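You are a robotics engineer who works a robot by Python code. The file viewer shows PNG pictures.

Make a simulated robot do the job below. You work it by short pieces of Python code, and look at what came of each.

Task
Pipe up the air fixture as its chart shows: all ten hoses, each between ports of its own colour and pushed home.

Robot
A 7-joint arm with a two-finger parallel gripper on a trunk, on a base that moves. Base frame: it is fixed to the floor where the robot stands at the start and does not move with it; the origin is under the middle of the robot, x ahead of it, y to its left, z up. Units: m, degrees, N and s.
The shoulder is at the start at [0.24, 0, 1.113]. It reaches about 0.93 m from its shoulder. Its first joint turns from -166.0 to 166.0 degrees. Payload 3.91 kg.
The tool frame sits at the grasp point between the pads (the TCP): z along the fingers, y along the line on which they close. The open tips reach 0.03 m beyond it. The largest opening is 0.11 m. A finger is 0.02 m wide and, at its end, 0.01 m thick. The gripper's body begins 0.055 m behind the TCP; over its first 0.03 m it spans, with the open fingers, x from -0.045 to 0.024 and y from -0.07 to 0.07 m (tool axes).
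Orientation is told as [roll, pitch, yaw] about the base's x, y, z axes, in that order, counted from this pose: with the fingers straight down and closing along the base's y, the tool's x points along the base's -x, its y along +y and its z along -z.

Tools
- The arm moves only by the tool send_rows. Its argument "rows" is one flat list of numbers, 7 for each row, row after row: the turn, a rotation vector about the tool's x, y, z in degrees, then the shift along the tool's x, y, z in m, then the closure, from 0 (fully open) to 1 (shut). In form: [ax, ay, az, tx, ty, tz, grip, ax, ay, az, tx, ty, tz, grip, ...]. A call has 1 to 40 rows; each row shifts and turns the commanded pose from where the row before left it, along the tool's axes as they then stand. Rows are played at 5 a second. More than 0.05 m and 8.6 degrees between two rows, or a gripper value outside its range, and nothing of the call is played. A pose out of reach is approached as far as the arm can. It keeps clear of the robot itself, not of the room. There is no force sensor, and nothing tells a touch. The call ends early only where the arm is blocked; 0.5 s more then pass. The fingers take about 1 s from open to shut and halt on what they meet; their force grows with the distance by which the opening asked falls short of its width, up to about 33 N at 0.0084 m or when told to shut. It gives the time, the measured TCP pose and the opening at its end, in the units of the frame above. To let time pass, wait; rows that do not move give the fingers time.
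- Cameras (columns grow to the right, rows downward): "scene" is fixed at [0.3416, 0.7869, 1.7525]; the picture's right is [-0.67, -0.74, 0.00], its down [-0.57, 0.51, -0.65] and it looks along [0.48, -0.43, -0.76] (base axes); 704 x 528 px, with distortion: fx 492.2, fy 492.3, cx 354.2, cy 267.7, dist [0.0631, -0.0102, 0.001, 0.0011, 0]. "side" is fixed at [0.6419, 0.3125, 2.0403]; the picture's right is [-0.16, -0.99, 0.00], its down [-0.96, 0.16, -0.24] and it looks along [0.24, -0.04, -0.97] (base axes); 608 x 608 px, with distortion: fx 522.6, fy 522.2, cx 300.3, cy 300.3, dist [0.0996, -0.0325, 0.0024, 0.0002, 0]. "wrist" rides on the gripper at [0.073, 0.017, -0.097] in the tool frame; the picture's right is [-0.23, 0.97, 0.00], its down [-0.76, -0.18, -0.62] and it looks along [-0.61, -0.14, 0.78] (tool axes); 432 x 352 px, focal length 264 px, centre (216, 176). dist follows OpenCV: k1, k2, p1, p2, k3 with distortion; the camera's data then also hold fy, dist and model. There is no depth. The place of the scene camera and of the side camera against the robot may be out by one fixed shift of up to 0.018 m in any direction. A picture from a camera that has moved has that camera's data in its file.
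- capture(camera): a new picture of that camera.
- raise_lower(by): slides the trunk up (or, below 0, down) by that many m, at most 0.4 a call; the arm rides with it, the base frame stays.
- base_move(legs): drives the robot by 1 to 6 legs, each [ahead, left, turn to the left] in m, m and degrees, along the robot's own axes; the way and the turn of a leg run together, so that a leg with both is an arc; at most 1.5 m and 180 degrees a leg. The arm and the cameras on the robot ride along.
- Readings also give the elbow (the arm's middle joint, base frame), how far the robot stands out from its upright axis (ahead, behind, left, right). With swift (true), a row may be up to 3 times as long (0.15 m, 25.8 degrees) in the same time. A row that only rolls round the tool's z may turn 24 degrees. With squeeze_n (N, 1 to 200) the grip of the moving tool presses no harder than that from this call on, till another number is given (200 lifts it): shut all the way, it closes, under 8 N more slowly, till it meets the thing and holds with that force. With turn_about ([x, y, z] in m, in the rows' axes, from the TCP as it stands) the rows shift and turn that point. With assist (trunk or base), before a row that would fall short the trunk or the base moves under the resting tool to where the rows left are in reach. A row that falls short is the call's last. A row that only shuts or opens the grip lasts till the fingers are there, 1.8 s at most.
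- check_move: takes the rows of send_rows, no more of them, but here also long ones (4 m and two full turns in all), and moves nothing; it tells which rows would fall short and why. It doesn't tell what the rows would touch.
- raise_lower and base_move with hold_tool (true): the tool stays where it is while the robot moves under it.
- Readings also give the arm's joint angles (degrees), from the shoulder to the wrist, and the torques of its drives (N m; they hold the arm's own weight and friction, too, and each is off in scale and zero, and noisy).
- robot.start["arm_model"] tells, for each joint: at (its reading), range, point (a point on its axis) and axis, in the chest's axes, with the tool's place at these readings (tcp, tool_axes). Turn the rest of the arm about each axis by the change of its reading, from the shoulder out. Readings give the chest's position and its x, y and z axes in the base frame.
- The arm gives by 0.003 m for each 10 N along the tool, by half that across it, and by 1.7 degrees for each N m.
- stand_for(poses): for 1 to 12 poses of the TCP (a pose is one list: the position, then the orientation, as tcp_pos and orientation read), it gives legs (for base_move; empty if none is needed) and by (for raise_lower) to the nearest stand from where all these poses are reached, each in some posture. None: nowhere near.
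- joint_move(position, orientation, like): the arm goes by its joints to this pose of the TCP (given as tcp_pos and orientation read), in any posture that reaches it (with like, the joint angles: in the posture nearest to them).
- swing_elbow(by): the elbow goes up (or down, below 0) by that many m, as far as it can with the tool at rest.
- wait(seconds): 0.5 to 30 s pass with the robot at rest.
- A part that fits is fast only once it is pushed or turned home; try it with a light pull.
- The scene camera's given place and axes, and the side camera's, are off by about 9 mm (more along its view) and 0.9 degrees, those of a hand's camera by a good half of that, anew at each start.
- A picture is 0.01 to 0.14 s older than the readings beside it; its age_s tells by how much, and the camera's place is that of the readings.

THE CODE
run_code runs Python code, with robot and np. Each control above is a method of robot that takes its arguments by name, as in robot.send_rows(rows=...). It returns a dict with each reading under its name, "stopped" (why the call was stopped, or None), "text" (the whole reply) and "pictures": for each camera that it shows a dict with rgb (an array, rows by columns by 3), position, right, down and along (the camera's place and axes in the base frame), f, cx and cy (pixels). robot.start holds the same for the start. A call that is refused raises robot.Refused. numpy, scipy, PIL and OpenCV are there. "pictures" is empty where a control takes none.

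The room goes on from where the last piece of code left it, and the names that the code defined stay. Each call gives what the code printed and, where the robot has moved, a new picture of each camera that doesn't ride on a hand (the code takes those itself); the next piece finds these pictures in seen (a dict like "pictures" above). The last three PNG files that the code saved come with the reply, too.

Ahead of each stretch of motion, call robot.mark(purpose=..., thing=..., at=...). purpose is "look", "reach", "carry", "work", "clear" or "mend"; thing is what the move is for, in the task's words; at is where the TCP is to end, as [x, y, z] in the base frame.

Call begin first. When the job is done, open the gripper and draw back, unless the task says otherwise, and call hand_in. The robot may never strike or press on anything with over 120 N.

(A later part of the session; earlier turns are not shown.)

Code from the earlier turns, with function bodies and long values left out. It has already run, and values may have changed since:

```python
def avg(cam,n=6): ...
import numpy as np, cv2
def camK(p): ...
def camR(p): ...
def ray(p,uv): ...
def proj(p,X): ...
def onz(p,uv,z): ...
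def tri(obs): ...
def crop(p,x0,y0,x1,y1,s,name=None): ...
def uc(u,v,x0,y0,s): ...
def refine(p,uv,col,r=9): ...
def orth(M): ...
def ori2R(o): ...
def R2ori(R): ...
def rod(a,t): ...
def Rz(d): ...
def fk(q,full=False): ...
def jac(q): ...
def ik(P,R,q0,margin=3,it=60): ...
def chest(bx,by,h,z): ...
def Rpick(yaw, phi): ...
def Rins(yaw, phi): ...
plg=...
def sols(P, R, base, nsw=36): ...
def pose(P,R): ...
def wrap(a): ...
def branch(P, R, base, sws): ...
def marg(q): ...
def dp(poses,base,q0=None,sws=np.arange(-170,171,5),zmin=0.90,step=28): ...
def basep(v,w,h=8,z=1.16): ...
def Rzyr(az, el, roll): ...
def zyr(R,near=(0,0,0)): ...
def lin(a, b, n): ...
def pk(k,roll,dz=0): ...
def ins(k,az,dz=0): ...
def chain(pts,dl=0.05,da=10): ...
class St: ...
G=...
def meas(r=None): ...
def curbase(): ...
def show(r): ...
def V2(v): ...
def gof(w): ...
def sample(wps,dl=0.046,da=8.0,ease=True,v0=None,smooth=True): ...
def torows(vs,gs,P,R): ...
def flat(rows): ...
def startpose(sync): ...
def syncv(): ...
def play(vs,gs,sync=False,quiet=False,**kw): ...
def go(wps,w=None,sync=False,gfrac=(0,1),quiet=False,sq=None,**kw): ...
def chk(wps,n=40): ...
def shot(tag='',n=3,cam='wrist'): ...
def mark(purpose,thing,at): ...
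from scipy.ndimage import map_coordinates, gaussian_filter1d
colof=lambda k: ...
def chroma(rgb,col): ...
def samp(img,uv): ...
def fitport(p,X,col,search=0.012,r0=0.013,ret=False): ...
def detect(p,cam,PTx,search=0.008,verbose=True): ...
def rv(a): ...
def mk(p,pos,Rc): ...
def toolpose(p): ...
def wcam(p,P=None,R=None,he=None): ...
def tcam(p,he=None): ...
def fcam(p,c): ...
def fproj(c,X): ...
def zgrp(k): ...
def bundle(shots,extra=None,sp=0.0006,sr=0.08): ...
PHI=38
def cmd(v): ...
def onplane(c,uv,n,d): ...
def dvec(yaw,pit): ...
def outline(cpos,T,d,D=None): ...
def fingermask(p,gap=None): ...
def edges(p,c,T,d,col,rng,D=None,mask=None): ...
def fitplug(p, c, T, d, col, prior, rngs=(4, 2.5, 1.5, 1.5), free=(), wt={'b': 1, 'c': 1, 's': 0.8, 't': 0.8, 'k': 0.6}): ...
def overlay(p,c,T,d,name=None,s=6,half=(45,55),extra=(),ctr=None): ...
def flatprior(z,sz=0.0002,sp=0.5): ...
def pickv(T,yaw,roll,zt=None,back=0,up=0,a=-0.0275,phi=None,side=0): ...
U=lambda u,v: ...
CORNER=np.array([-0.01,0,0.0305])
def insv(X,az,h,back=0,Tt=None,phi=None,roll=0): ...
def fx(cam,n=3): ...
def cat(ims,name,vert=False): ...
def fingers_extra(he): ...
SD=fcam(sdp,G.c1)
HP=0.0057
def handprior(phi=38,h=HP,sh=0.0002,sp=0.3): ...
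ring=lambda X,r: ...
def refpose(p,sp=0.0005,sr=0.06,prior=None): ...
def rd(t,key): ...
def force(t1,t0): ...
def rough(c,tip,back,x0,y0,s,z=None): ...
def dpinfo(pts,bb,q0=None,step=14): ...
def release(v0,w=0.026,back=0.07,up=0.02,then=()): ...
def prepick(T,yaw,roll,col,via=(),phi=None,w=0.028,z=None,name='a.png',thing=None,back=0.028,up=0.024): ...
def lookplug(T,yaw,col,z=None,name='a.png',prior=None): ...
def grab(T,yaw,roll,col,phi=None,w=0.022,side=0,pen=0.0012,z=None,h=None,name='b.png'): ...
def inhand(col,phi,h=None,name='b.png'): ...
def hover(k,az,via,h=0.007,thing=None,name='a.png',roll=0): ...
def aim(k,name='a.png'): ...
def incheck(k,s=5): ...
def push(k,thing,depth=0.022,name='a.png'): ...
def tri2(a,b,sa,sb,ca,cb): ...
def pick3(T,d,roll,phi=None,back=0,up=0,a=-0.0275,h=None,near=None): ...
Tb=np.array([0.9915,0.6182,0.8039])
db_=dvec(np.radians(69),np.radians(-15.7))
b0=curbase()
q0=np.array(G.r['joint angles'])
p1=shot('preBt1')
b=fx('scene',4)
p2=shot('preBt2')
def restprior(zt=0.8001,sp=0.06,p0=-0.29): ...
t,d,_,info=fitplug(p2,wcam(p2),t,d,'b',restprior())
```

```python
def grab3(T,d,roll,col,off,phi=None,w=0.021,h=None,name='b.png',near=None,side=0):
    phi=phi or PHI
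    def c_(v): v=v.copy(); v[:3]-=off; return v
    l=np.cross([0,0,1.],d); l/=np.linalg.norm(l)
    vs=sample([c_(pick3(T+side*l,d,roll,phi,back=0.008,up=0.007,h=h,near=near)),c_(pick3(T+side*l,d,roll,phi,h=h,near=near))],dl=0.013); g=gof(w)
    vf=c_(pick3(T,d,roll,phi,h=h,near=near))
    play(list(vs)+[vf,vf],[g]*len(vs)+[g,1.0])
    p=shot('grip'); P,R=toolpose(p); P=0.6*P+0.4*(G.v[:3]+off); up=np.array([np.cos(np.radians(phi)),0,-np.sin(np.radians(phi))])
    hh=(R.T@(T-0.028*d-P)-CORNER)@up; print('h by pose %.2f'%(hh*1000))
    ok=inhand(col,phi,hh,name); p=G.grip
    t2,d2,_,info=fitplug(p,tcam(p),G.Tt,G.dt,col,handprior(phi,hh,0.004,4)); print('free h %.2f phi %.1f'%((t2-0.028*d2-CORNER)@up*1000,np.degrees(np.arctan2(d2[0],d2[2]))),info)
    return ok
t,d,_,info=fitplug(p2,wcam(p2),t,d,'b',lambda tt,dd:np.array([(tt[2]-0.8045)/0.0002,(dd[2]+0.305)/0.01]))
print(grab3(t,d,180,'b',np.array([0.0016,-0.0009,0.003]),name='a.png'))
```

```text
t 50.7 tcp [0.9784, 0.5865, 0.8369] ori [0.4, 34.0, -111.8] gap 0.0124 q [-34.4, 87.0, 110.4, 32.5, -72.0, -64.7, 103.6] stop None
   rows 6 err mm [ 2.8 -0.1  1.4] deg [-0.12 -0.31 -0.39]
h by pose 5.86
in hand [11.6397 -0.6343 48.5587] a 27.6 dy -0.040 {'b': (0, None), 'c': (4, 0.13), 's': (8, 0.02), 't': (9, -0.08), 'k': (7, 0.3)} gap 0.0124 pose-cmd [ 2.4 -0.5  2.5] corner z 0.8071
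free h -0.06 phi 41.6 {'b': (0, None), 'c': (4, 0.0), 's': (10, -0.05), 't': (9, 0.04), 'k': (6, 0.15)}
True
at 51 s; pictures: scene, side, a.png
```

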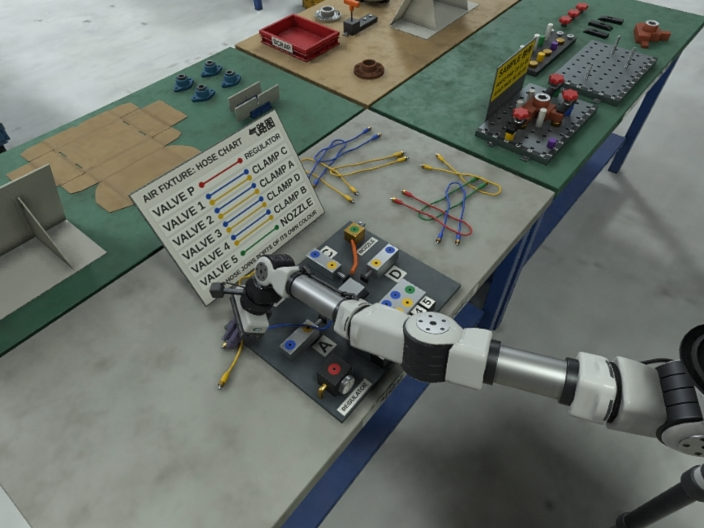

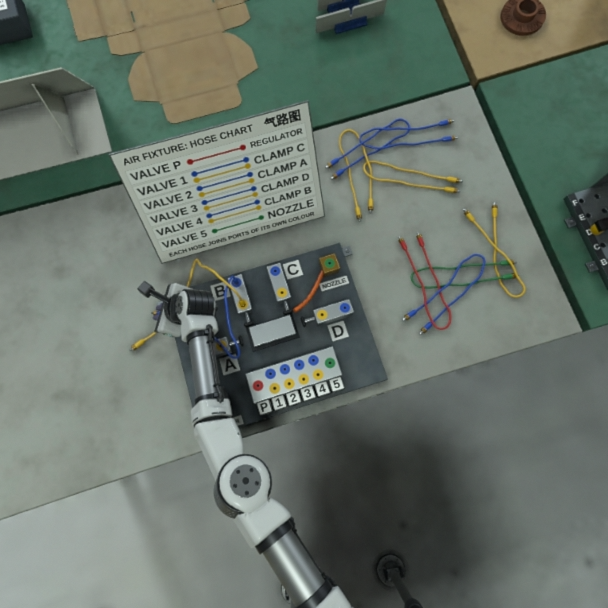

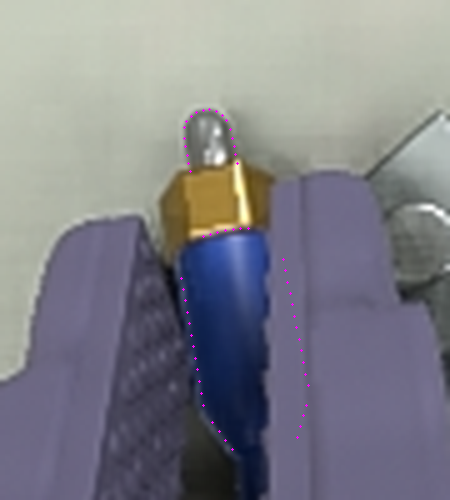

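```python
G.off=np.array([0.002,-0.0005,0.002])
via=[G.v+[0,-0.005,0.06,0,0,0],[0.92,0.49,0.99,50,54,115],[0.85,0.35,0.98,22,52,35],cmd(insv(G.X['4b'],10,0.06,back=-0.008))]
print(chk(via+[insv(G.X['4b'],10,-0.02)])[0])
p=hover('4b',10,via,thing='blue hose to valve 4')
t2,d2,_,info=fitplug(p,tcam(p),G.Tt,G.dt,'b',handprior(38,0.0059)); print(t2,d2,info)
a=fx('side',3); b=fx('scene',3)
cat([crop(a,120,240,360,420,3.5),crop(b,205,220,450,400,3.5)],'b.png')
```

```text
every row is in reach
t 55.7 tcp [0.786, 0.2544, 0.9044] ori [-0.1, -38.3, 9.9] gap 0.0124 q [-60.4, 84.0, 94.6, 125.3, -45.1, -80.5, -78.3] stop None
   rows 22 err mm [2.8 0.1 1.4] deg [-0.03 -0.31 -0.16]
seen {'1b': (72, np.float64(11.72)), '2b': (72, np.float64(11.71)), '3b': (72, np.float64(11.83)), '4b': (71, np.float64(11.86)), '5': (72, np.float64(11.82)), '2y': (48, np.float64(11.77)), '3y': (72, np.float64(11.9)), '4y': (72, np.float64(11.87)), 'By': (35, np.float64(11.39)), 'Db': (48, np.float64(12.68)), 'Dy': (30, np.float64(12.86))} pose corr [-0.3 -0.6  0.1] pose-cmd [ 2.4 -0.4  2.4]
tip-port mm [0.61 0.08 7.52] slip [-0.16  0.75 -0.48] {'b': (0, None), 'c': (4, 0.03), 's': (0, None), 't': (5, -0.29), 'k': (5, 0.33)}
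[0.0114 0.0002 0.0481] [ 0.6194 -0.0131  0.785 ] {'b': (0, None), 'c': (3, 0.03), 's': (0, None), 't': (4, -0.37), 'k': (5, 0.36)}
at 56 s; pictures: scene, side, a.png, b.png
```

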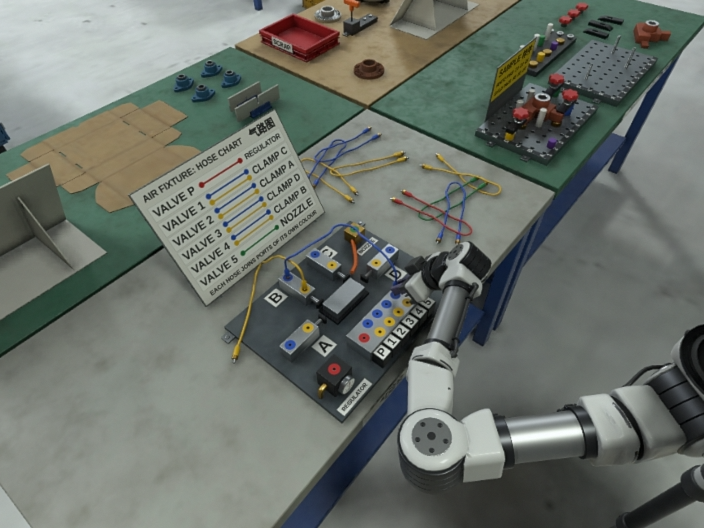

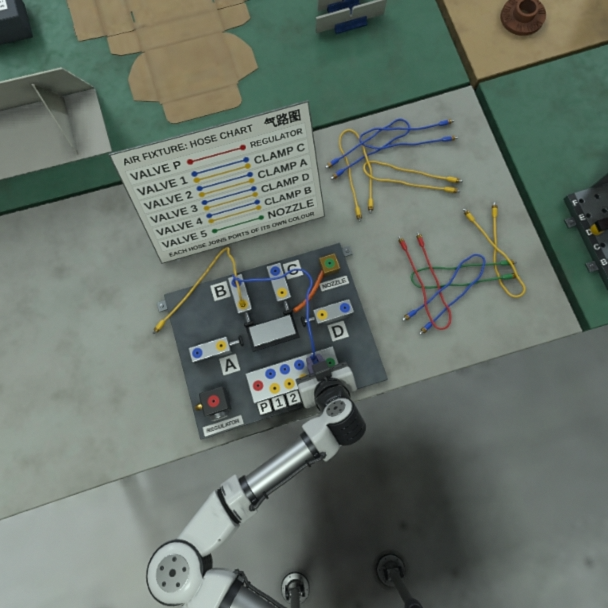

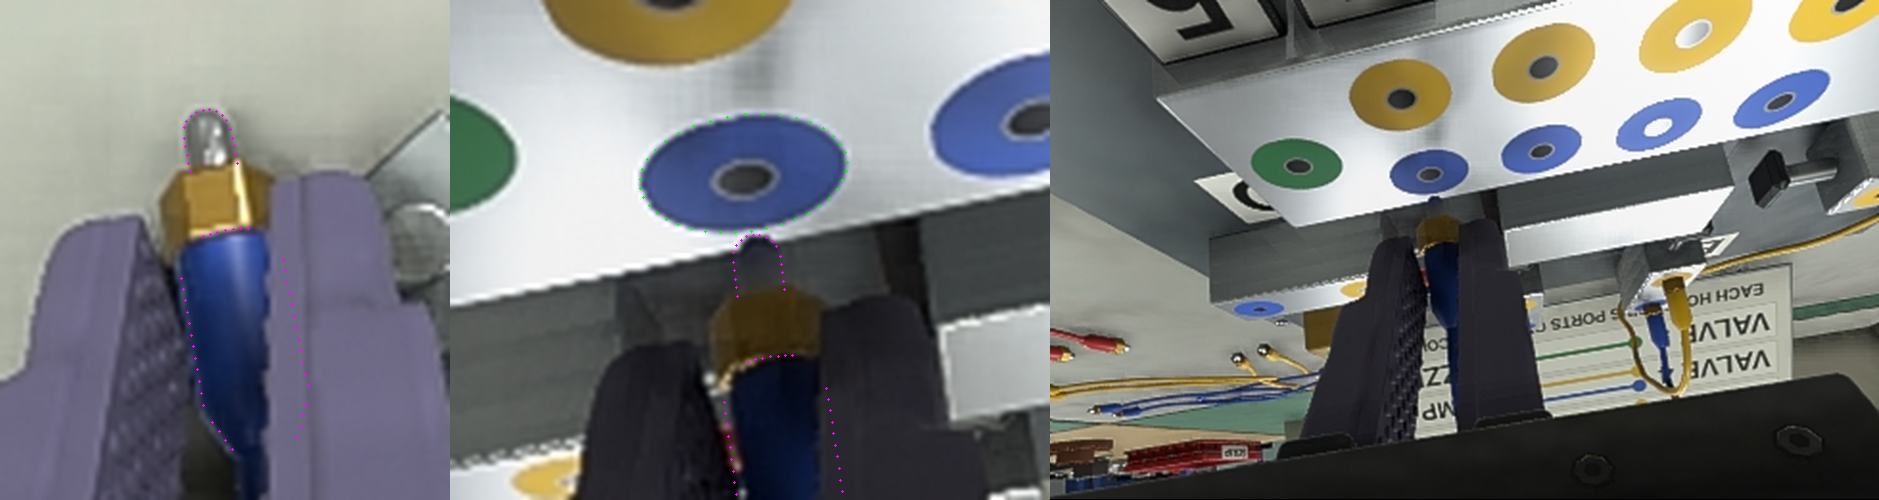

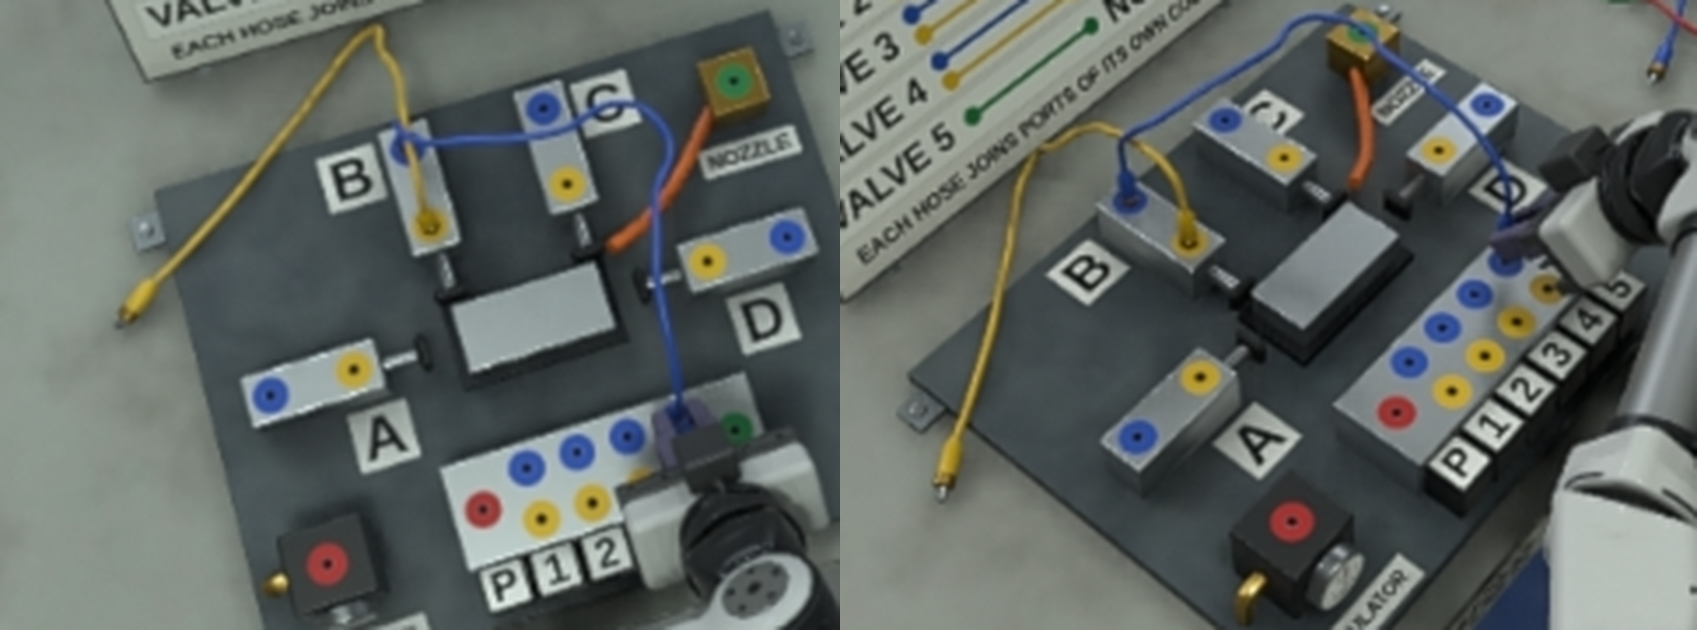

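```python
G.Tt=np.array([0.0115,-0.0002,0.0483]); P,R=p['pose']; G.e=P+R@G.Tt-G.X['4b']; print(G.e*1000)
print(push('4b','blue hose into valve 4'))
```

```text
[0.4889 0.4979 7.8107]
  seen ['1b', '2b', '3b', '4b', '5', '1y', '2y', '3y', '4y', 'By', 'Db'] tip-port mm [  0.18  -0.09 -12.11] slip mm nan F [-3.5  1.  23.9] gap 0.0125
  seen ['1b', '2b', '3b', '4b', '5', '1y', '2y', '3y', '4y', 'By', 'Db'] tip-port mm [ -0.06  -0.1  -10.5 ] slip mm nan F [  1.3   0.6 -11.6] gap 0.0124
t 58.8 tcp [0.7854, 0.2543, 0.8866] ori [0.1, -37.8, 9.9] gap 0.0124 q [-60.3, 82.9, 96.5, 124.8, -43.5, -79.8, -78.6] stop None
True
at 59 s; pictures: scene, side, a.png
```

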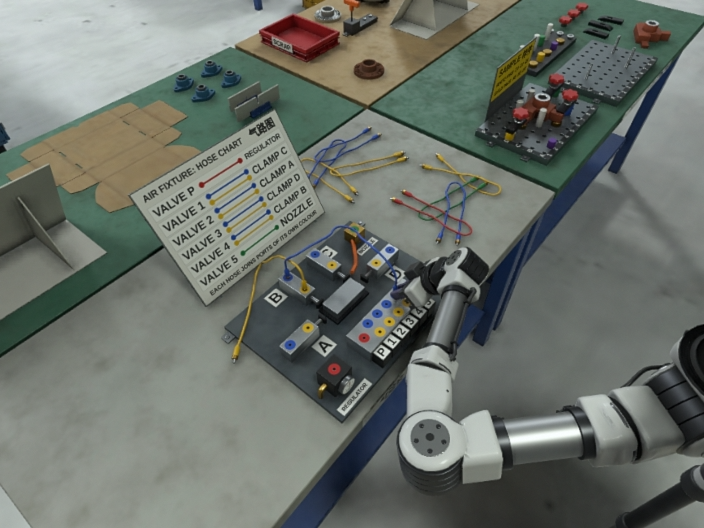

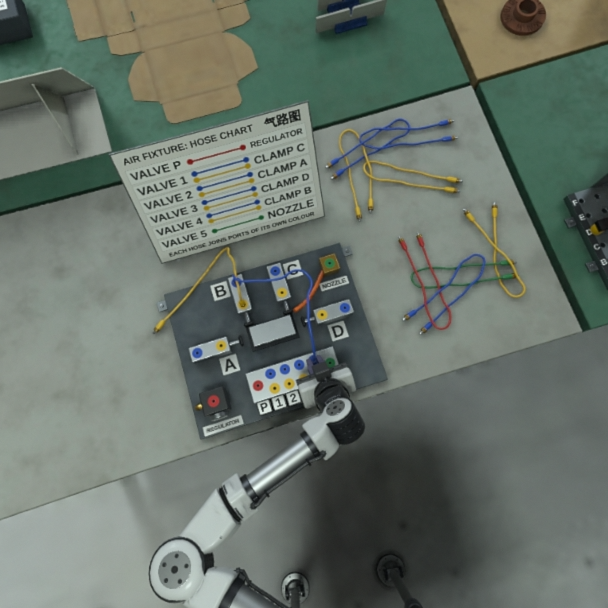

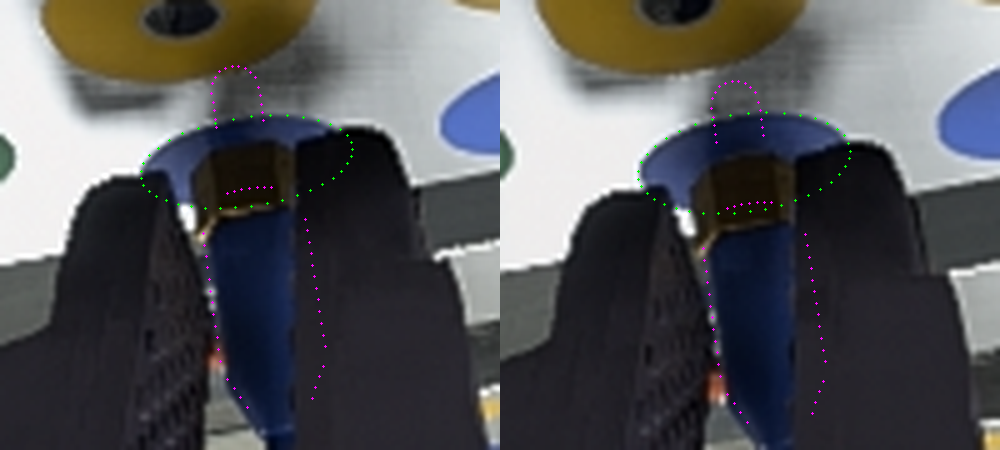

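```python
def slipof(p):
    c=tcam(p); P,N,K=outline(c['position'],G.Tt,G.dt); P=P[K=='k']; ss=np.arange(-0.007,0.003,0.0001)
    rgb=p['rgb'].astype(float); tot=rgb.sum(-1)+30
    kb=(rgb[...,1]-0.8*rgb[...,0])/tot*1500 if G.col=='y' else chroma(rgb,G.col)/tot*400
    if G.col=='r': kb=(rgb[...,0]-rgb[...,1])/tot*400
    pr=np.array([samp(kb,fproj(c,P+s*G.dt)).mean() for s in ss]); g=-gaussian_filter1d(pr,3,order=1,mode='nearest')
    return ss[g.argmax()]
def incheck(k,s=5):
    p=shot('in'+k,n=2); X=G.X[k]; detect(p,wcam(p),G.X,0.003,verbose=False)
    P,R=refpose(p); sl=slipof(p); Tt=G.Tt+sl*G.dt; e=P+R@Tt-X; G.slip=sl; G.hand=(P+R@G.Tt-X)[2]
    print('  seen',len(p['obs']),'tip-port mm',(e*1000).round(2),'slip mm %.1f'%(sl*1000),'F',force(G.log[-1],G.free).round(1),'gap',G.r['finger_gap'])
    im=overlay(p,wcam(p),P+R@Tt,R@G.dt,None,s=s,half=(50,45),extra=[(ring(X,0.0121),(0,255,0))],ctr=fproj(wcam(p),X+[0,0,0.008])[0])
    return p,e,im
for q in G.shots[-2:]: print(slipof(q))
v0=G.v0
hs=[-0.011,-0.015,-0.018,-0.0205]; play([v0+[0,0,h,0,0,0] for h in hs],[1]*len(hs),quiet=True)
p,e,i1=incheck('4b',7); n=G.hand; print(n)
hs=[n-0.003,n+0.0018]; play([v0+[0,0,h,0,0,0] for h in hs],[1]*len(hs),quiet=True)
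p,e,i2=incheck('4b',7); cat([i1,i2],'a.png')
```

```text
-0.00319999999999999
-0.0028999999999999894
  seen 9 tip-port mm [ 0.12 -0.11 -8.97] slip mm -3.1 F [-7.4  2.  16.4] gap 0.0124
-0.012064642321977459
  seen 9 tip-port mm [-0.01 -0.13 -9.  ] slip mm -3.0 F [-1.7  0.9 -3.4] gap 0.0124
at 60 s; pictures: scene, side, a.png
```

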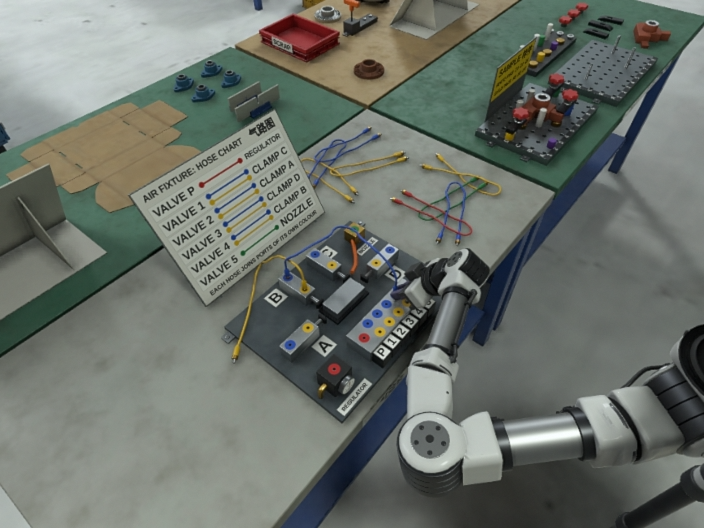

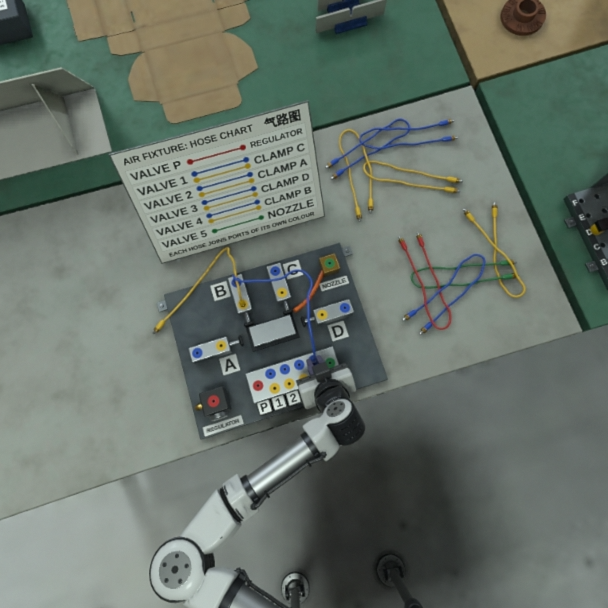

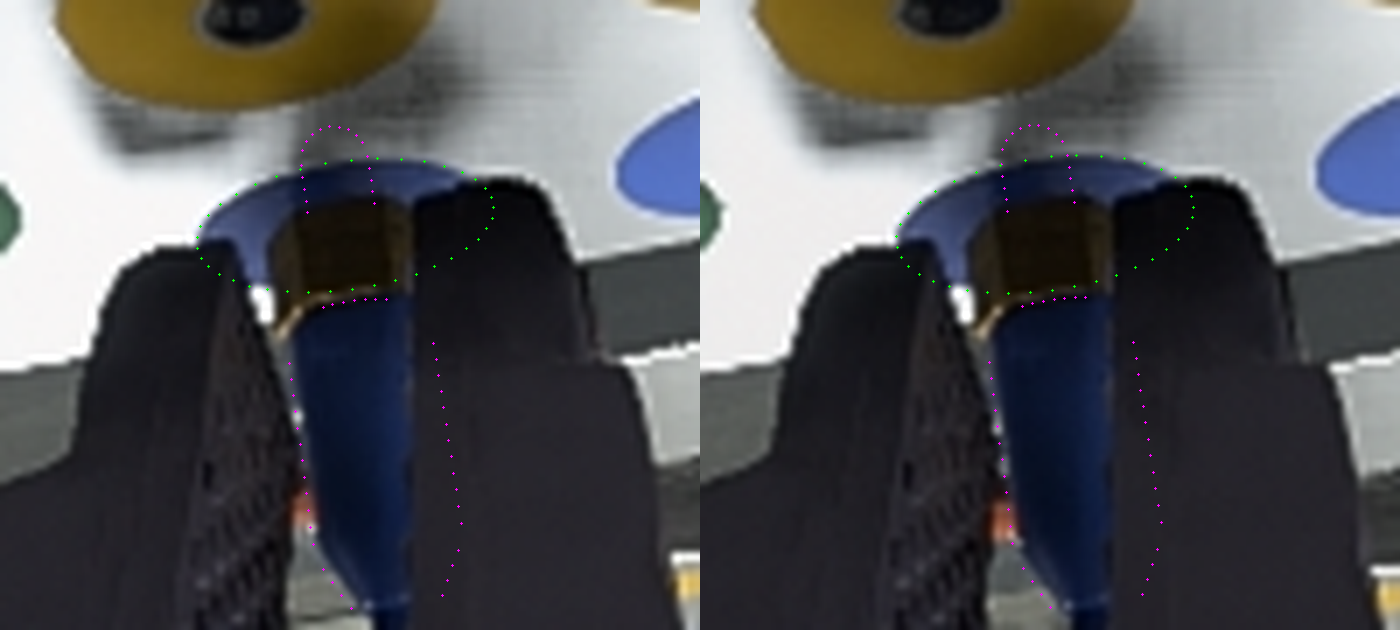

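```python
def release(n,w=0.026,back=0.07,up=0.02,then=()):
    vn=G.v0+[0,0,n,0,0,0]; z=V2(vn)[1][:,2]
    end=vn.copy(); end[:3]+=-back*z+[0,0,up]
    mid=vn.copy(); mid[:3]+=-0.03*z+[0,0,0.002]
    vs=sample([mid,end]+list(then),v0=vn,dl=0.035 if not len(then) else 0.046); g=gof(w)
    return play([vn,vn]+list(vs),[1,g]+[g]*len(vs))
mark('clear','blue hose at valve 4',G.v0[:3]+[-0.04,0,0.07])
release(n,w=0.024,back=0.06,up=0.02)
a=fx('side',4); b=fx('scene',4)
cat([crop(a,120,240,360,420,3.5),crop(b,205,200,450,380,3.5)],'b.png')
PLr={k:rough(SD,*v,315,105,5) for k,v in plg.items()}
for k,v in PLr.items(): print(k,v[0],round(v[1]))
b0=curbase(); q0=np.array(G.r['joint angles']); T,yaw=PLr['red2']
for roll in (180,-180):
    pts=[G.v,pickv(T,yaw,roll,back=0.06,up=0.12),pickv(T,yaw,roll),pickv(T,yaw,roll,up=0.08),[0.85,-0.02,1.30,5,25,roll*0.7],[0.72,0.3,1.35,20,25,roll*0.4],[0.84,0.70,1.30,45,30,0],[0.82,0.62,1.08,50,45,0],insv(G.X['R'],50,0.05),insv(G.X['R'],50,-0.02)]
    print(roll,dpinfo(pts,b0,q0),chk(pts[1:])[0])
```

```text
t 62.3 tcp [0.7465, 0.2468, 0.9515] ori [0.1, -38.2, 9.9] gap 0.0246 q [-62.2, 87.3, 88.4, 132.7, -51.5, -86.4, -80.4] stop None
   rows 6 err mm [ 0.1 -0.6  1.1] deg [ 0.11 -0.18 -0.04]
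red1 [ 1.0811 -0.0129  0.8058] 14
red2 [ 1.0837 -0.0599  0.8058] 7
Br1 [0.8727 0.0234 0.8058] 113
Br2 [ 0.8326 -0.0089  0.8058] 121
G1 [ 0.9657 -0.2764  0.8058] -98
G2 [ 0.9353 -0.2715  0.8058] -92
Yr1 [ 1.1257 -0.1869  0.8058] 26
Yr2 [ 1.1307 -0.266   0.8058] -13
Bf1a [ 1.3738 -0.2195  0.8058] -87
Bf1b [ 1.3251 -0.2177  0.8058] -92
Bf2a [1.3034 0.1329 0.8058] 113
Bf2b [1.2688 0.125  0.8058] 116
Yf1a [ 1.203  -0.2014  0.8058] -108
Yf1b [ 1.1767 -0.1879  0.8058] -110
Yf2a [1.1404 0.0767 0.8058] 178
Yf2b [1.1588 0.0457 0.8058] 167
180 m 24 at 0/62 [-62, 90, 90, 133, -53, -85, -83] every row is in reach
-180 fail at 19/62 [ 0.9669 -0.0561  0.9471] would fall short: row 14, 15, 16, 17, 18, 19 (row 14: joint 7 at its end (1 is at the shoulder); short by 0.073 m and 8.0 degrees; another posture of the arm reaches the last pose; with assist the robot looks for a place from which the rows are in reach)
at 62 s; pictures: scene, side, b.png
```

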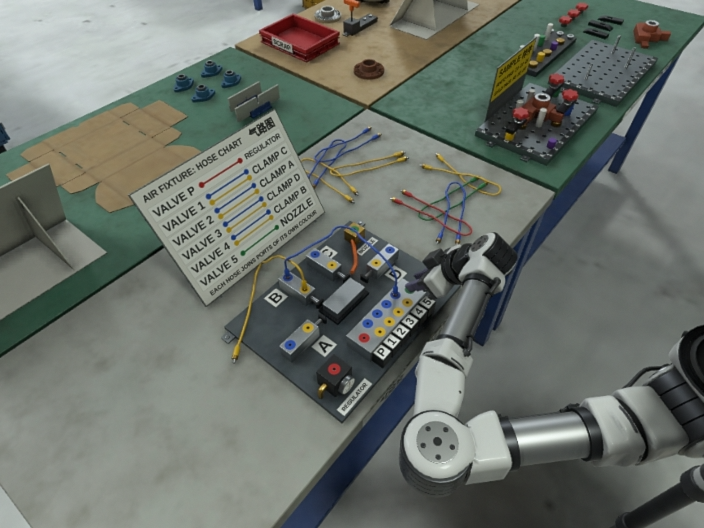

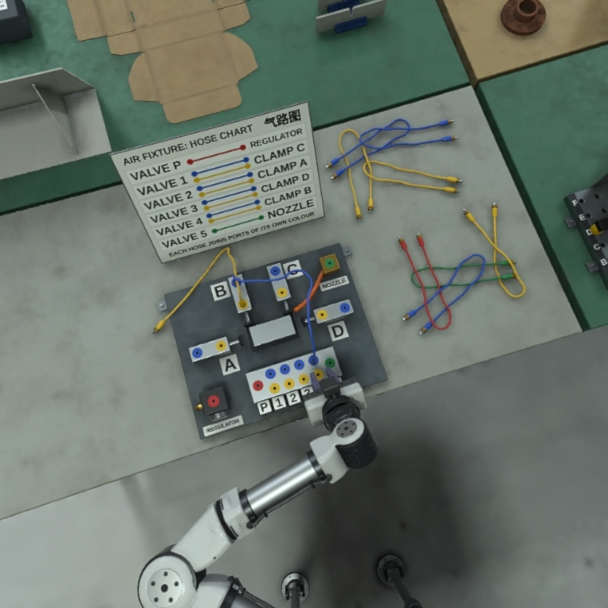

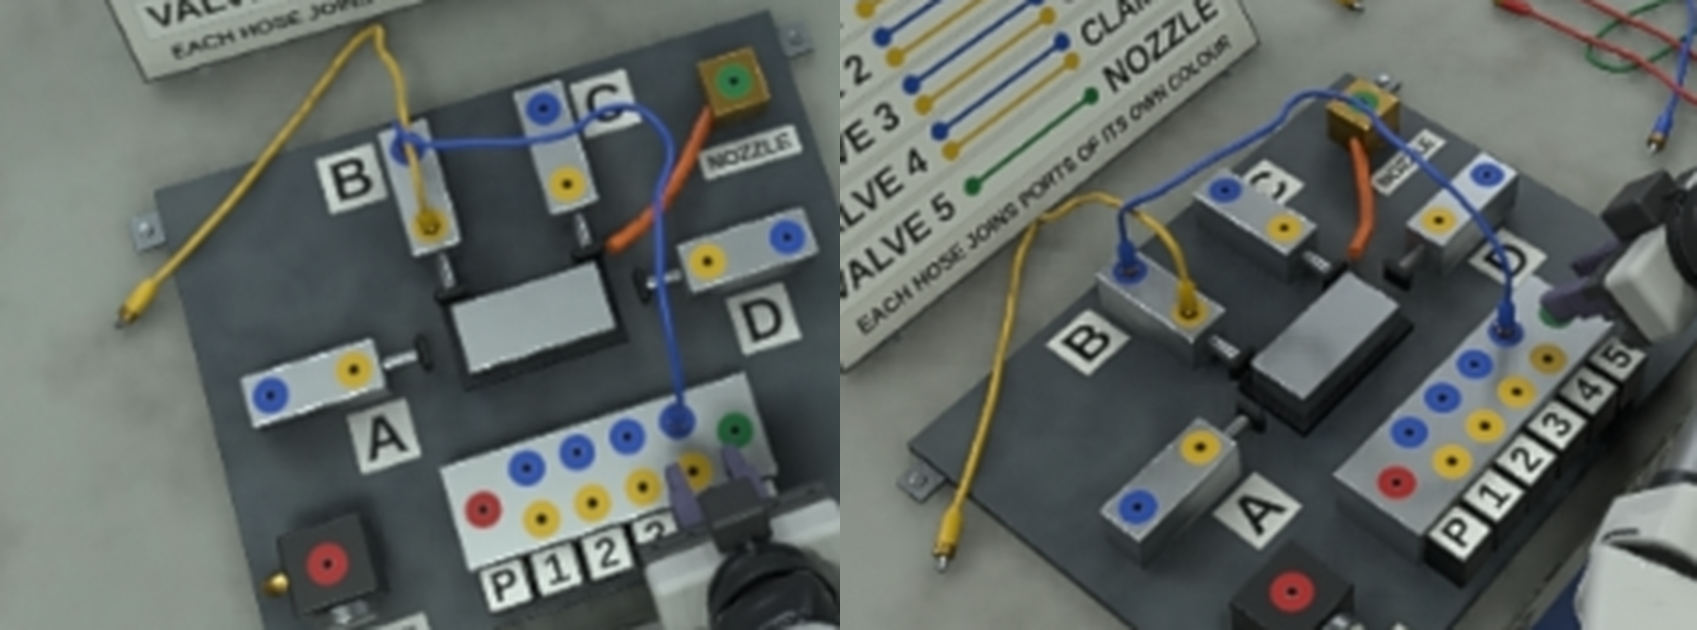

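```python
G.off=np.array([0.0015,-0.0005,0.002])
T,yaw=prepick(*PLr['red2'],180,'r',[[0.78,0.12,0.99,10,49,45],[0.90,-0.02,0.97,8,42,135]],thing='red hose')
```

```text
t 68.0 tcp [1.0114, -0.0686, 0.8514] ori [-0.4, 52.1, -173.2] gap 0.0276 q [9.8, 91.5, 122.3, 48.0, -55.5, -53.1, 89.3] stop None
   rows 26 err mm [ 2.  -0.1  2.6] deg [ 0.26 -0.07 -0.05]
plug [ 1.0868 -0.0567  0.8052] yaw 5.7 {'b': (24, -0.0), 'c': (8, 0.12), 's': (7, -0.05), 't': (9, 0.24), 'k': (6, -0.14)} | free fit z 0.8059 pitch -2.9 | pose-cmd [ 2.7 -0.1  2.6]
at 68 s; pictures: scene, side, a.png
```

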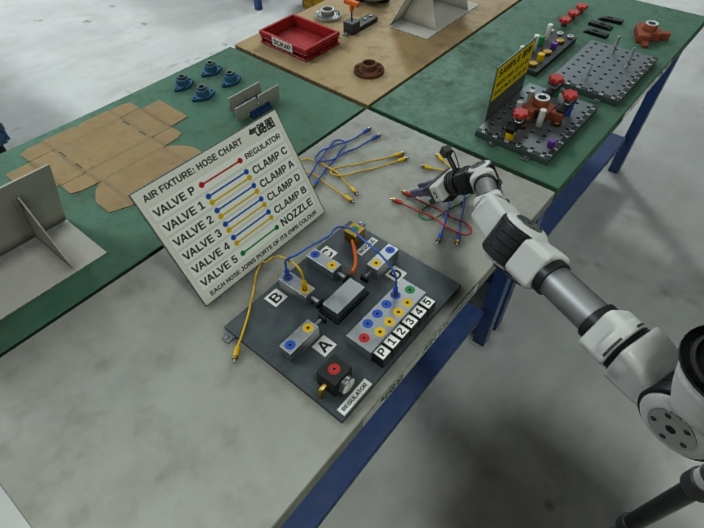

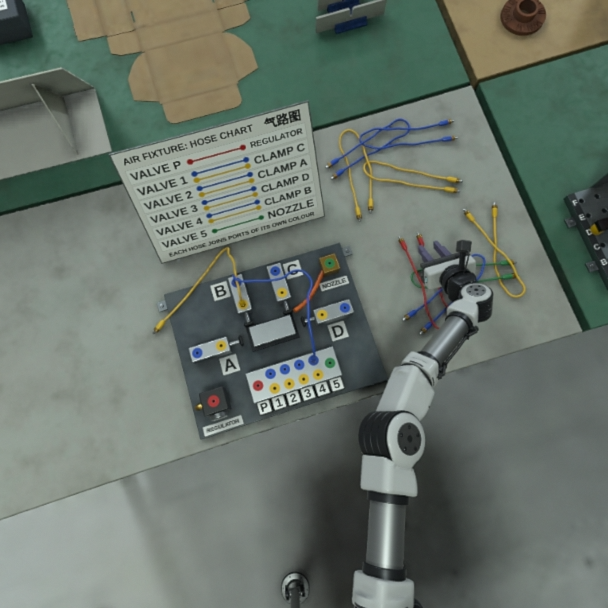

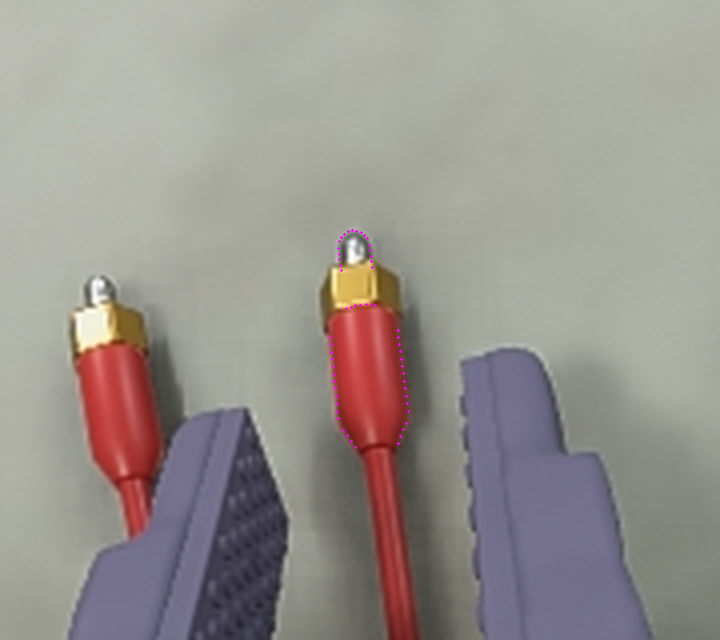

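```python
ok=grab(T,yaw,180,'r',name='b.png')
if ok:
    mark('carry','red hose to the regulator',insv(G.X['R'],50,-0.01))
    go([G.v+[-0.01,0,0.06,0,0,0],[0.94,-0.04,1.08,6,32,160],[0.86,-0.01,1.31,8,26,120]])
```

```text
t 70.0 tcp [1.0412, -0.063, 0.8259] ori [0.1, 52.4, -174.3] gap 0.0124 q [13.8, 85.4, 120.6, 33.2, -57.4, -46.1, 98.0] stop None
   rows 7 err mm [ 2.2 -1.9  2.6] deg [-0.02 -0.4  -0.12]
in hand [11.9348 -0.2212 49.817 ] a 28.7 dy -0.009 {'b': (0, None), 'c': (3, 0.08), 's': (8, 0.13), 't': (9, 0.33), 'k': (5, -0.49)} gap 0.0124 pose-cmd [ 2.1 -2.4  3.9] corner z 0.8006
t 73.0 tcp [0.8601, -0.0101, 1.311] ori [60.7, 26.7, -96.5] gap 0.0124 q [-13.3, 114.6, 71.2, 85.7, -49.8, -96.6, 47.8] stop None
   rows 13 err mm [ 0.1 -0.1  1. ] deg [-0.01 -0.08 -0.34]
at 73 s; pictures: scene, side, b.png
```

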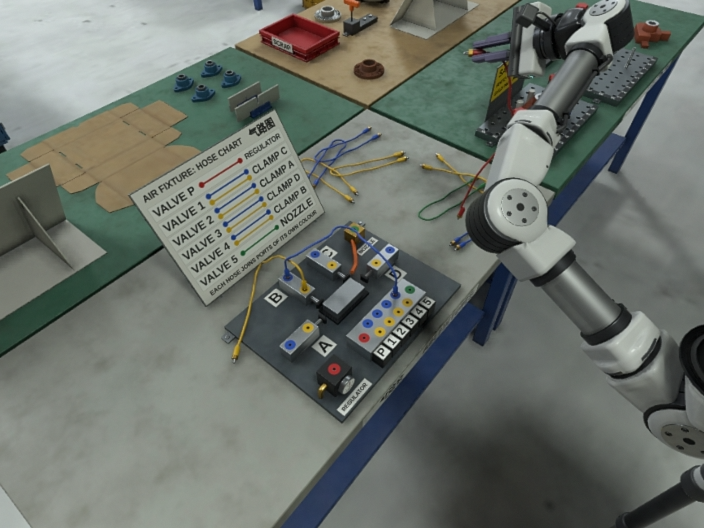

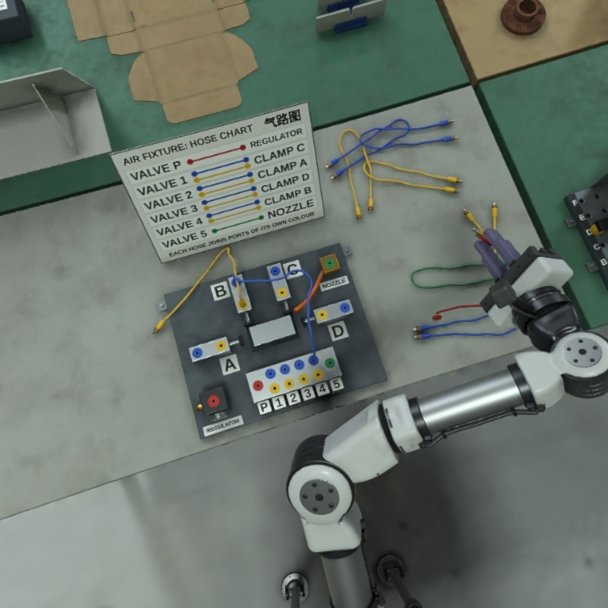

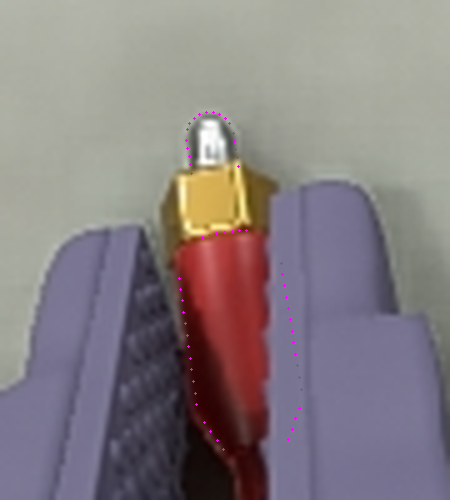

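```python
a=fx('side',2); b=fx('scene',2)
cat([crop(a,400,230,560,360,5),crop(b,410,130,540,260,5)],'a.png')
print(tri([(a,(437,318)),(b,(459,216))]))
p=shot('red-high',n=1)
```

```text
(array([ 0.8538, -0.0326,  0.8783]), [array([-1.5304, -1.5395]), array([1.8807, 0.3122])])
at 80 s; pictures: a.png
```

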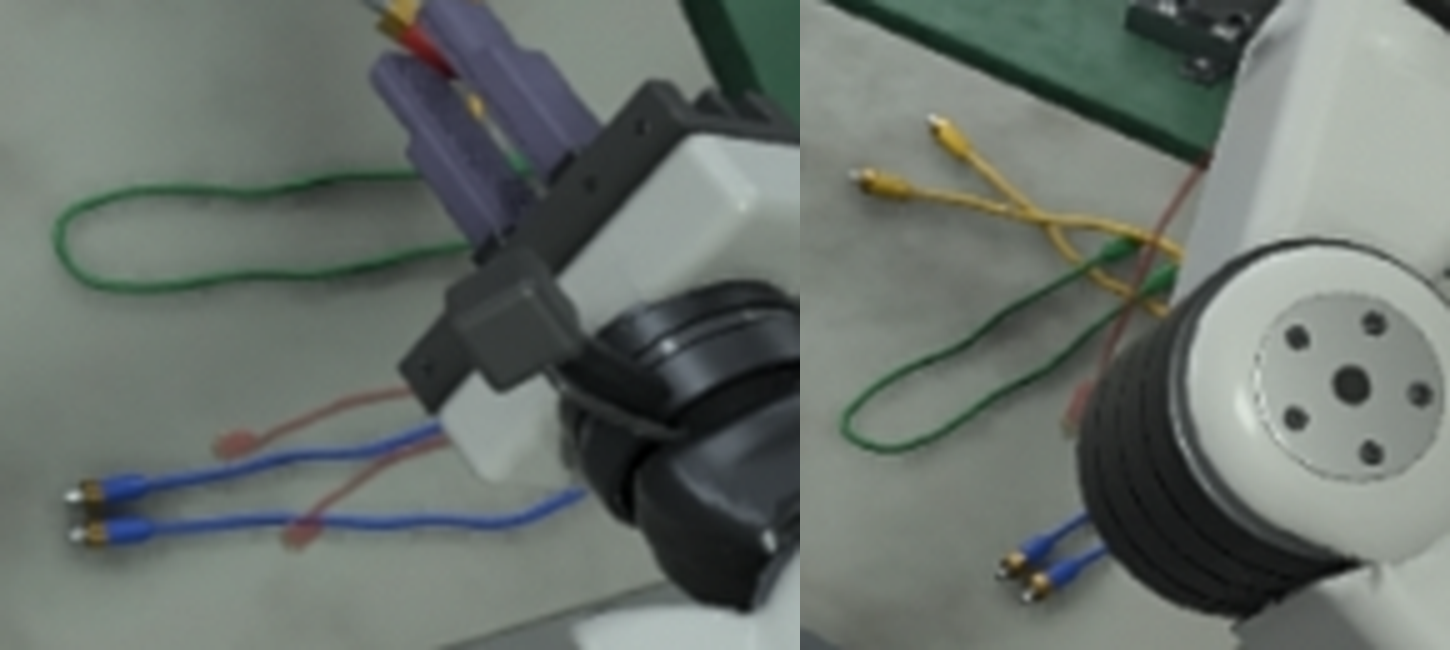

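```python
via=[[0.72,0.16,1.35,15,25,85],[0.71,0.45,1.35,35,27,45],[0.79,0.72,1.29,55,36,5],[0.82,0.755,1.18,60,45,0],[0.785,0.65,1.06,57,50,0],cmd(insv(G.X['R'],50,0.07,back=-0.02))]
print(chk(via+[insv(G.X['R'],50,-0.02)])[0])
p=hover('R',50,via)
a=fx('side',1); b=fx('scene',1)
cat([crop(a,50,280,290,460,3.5),crop(b,140,290,385,470,3.5)],'b.png')
```

```text
every row is in reach
t 90.1 tcp [0.7388, 0.474, 0.9161] ori [-0.4, -38.1, 50.2] gap 0.0124 q [-79.5, 73.2, 86.1, 122.5, -38.7, -99.9, -83.4] stop None
   rows 32 err mm [ 1.  -0.3 -0. ] deg [-0.13 -0.31 -0.05]
seen {'R': (69, np.float64(12.14)), 'Ab': (31, np.float64(11.0)), 'Ay': (54, np.float64(11.91))} pose corr [ 0.6 -0.3  0.2] pose-cmd [ 1.3 -0.8  1.1]
tip-port mm [ 0.11 -0.35  6.18] slip [-0.66  0.27 -0.36] {'b': (0, None), 'c': (3, -0.07), 's': (8, 0.08), 't': (9, 0.26), 'k': (0, -0.93)}
at 90 s; pictures: scene, side, a.png, b.png
```

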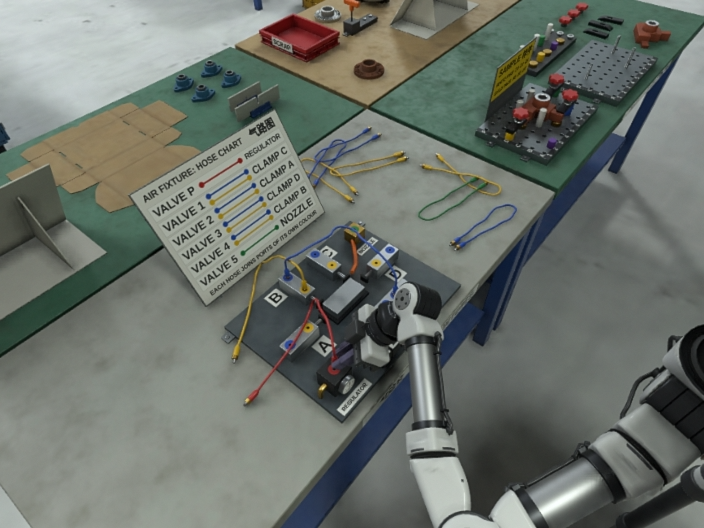

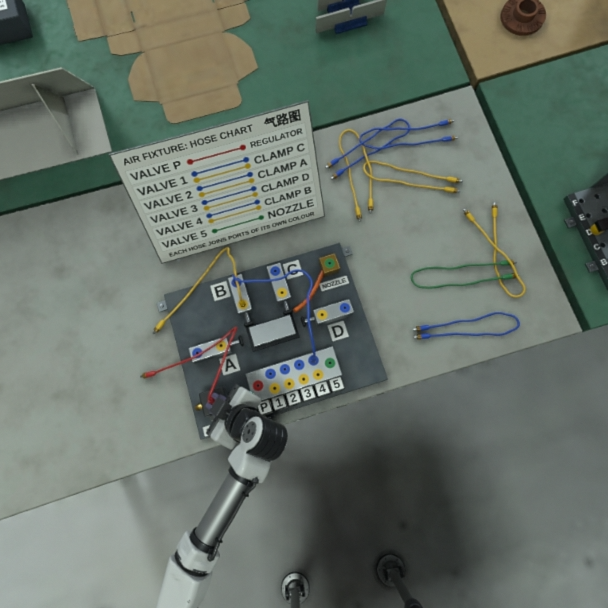

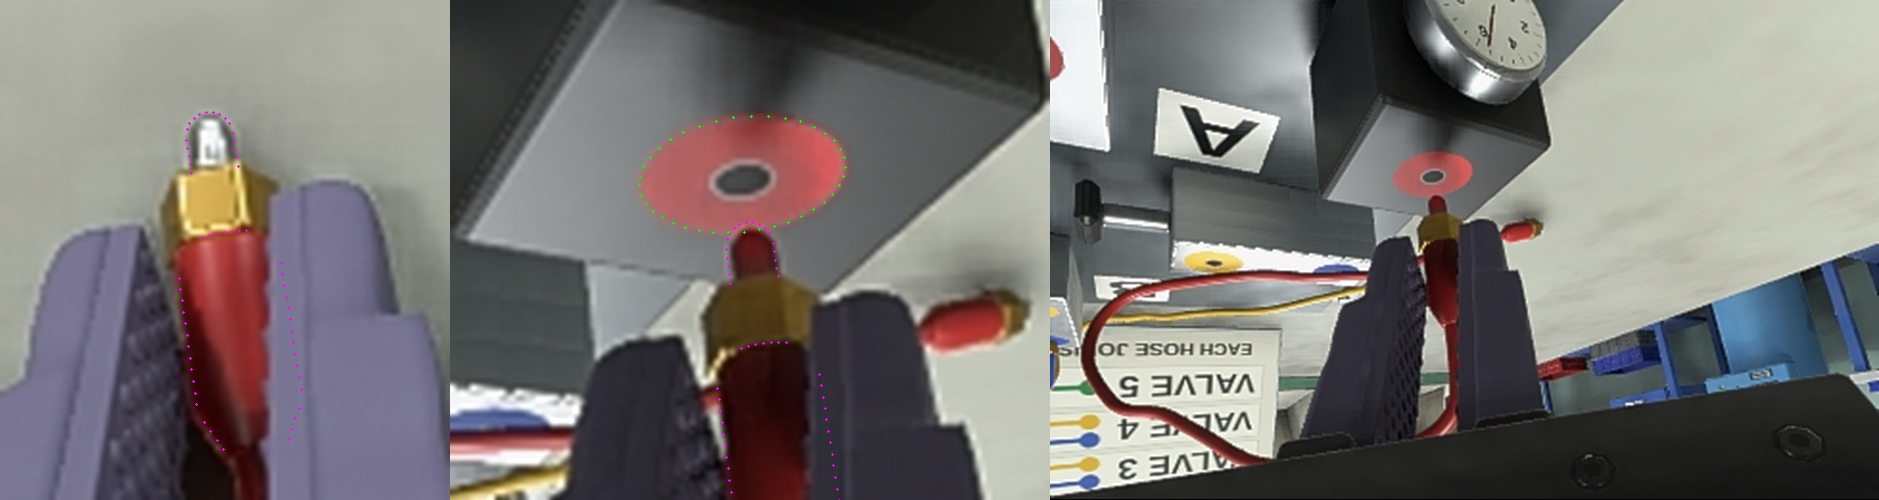

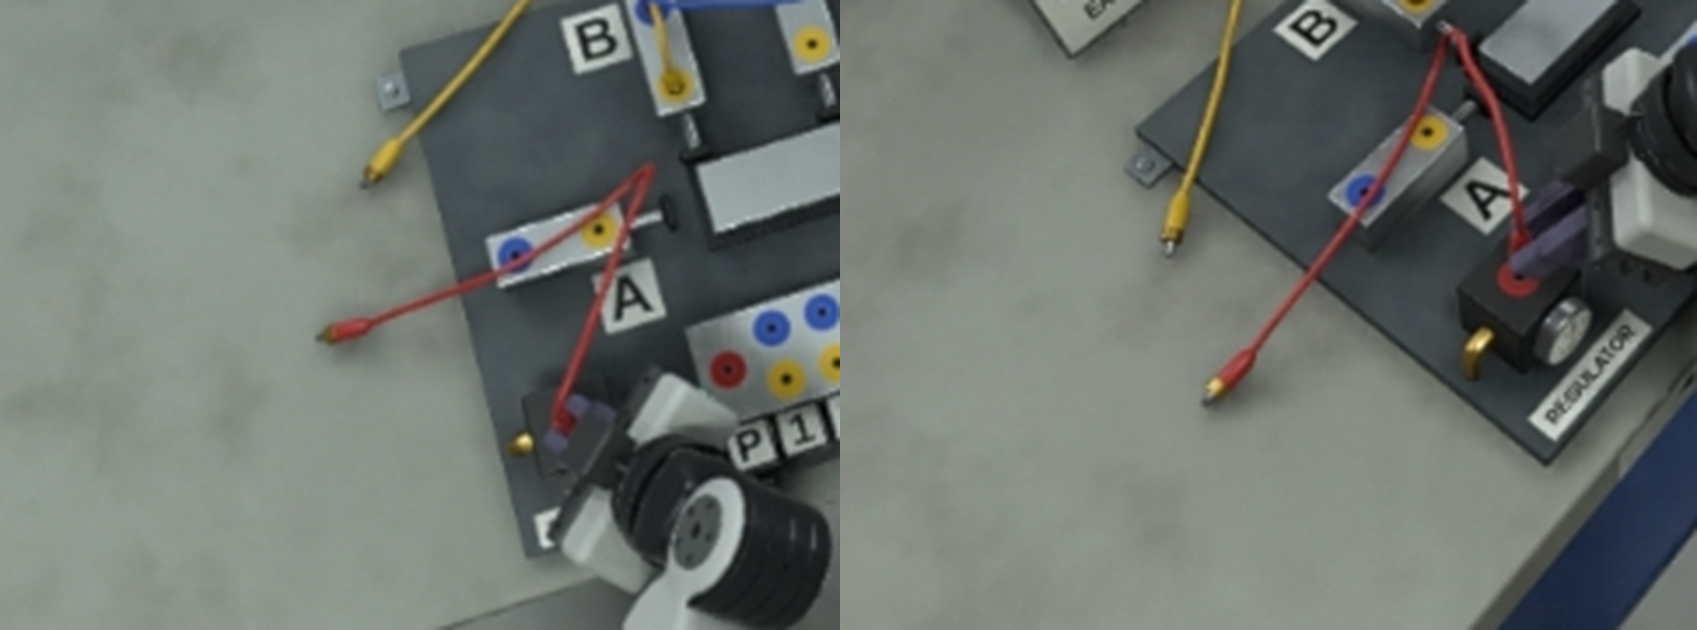

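```python
def push(k,thing,depth=0.0205,name='a.png'):
    v0=G.v.copy(); v0[:3]-=G.e; G.v0=v0; G.sl0=slipof(G.shots[-1]); print('  slip reading before %.1f'%(G.sl0*1000))
    mark('work',thing,v0[:3]+G.off-[0,0,0.010])
    hs=[0.002,-0.002,-0.006,-0.010,-0.014,-0.018,-depth]
    if not play([v0+[0,0,h,0,0,0] for h in hs],[1]*len(hs),quiet=True): return False
    p,e,i1=incheck(k,6); G.n=G.hand; print('  hand at %.2f'%(G.hand*1000))
    if G.hand-(G.slip-G.sl0)>-0.0083 and G.col!='y' or G.hand>-0.0085: i1.save(name); print('NOT HOME'); return False
    hs=[G.n-0.003,G.n+0.002]
    play([v0+[0,0,h,0,0,0] for h in hs],[1]*len(hs),quiet=True)
    p,e2,i2=incheck(k,6); cat([i1,i2],name); show(G.r); print('  hand at %.2f'%(G.hand*1000))
    return G.hand-G.n<0.0009
G.Tt=G.Tt-0.0005*G.dt; G.e[2]+=0.0005
print(push('R','red hose into the regulator'))
```

```text
slip reading before 0.3
  seen 3 tip-port mm [  1.01   0.96 -10.41] slip mm 0.4 F [-5.3 -2.4 22.8] gap 0.0124
  hand at -10.01
  seen 2 tip-port mm [  1.44   1.37 -10.8 ] slip mm 0.4 F [ 0.3  1.6 -7.1] gap 0.0124
t 92.7 tcp [0.7391, 0.4752, 0.8988] ori [-0.2, -37.9, 50.1] gap 0.0124 q [-79.8, 71.6, 87.6, 121.7, -36.9, -98.9, -82.9] stop None
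  hand at -10.40
True
at 93 s; pictures: scene, side, a.png
```

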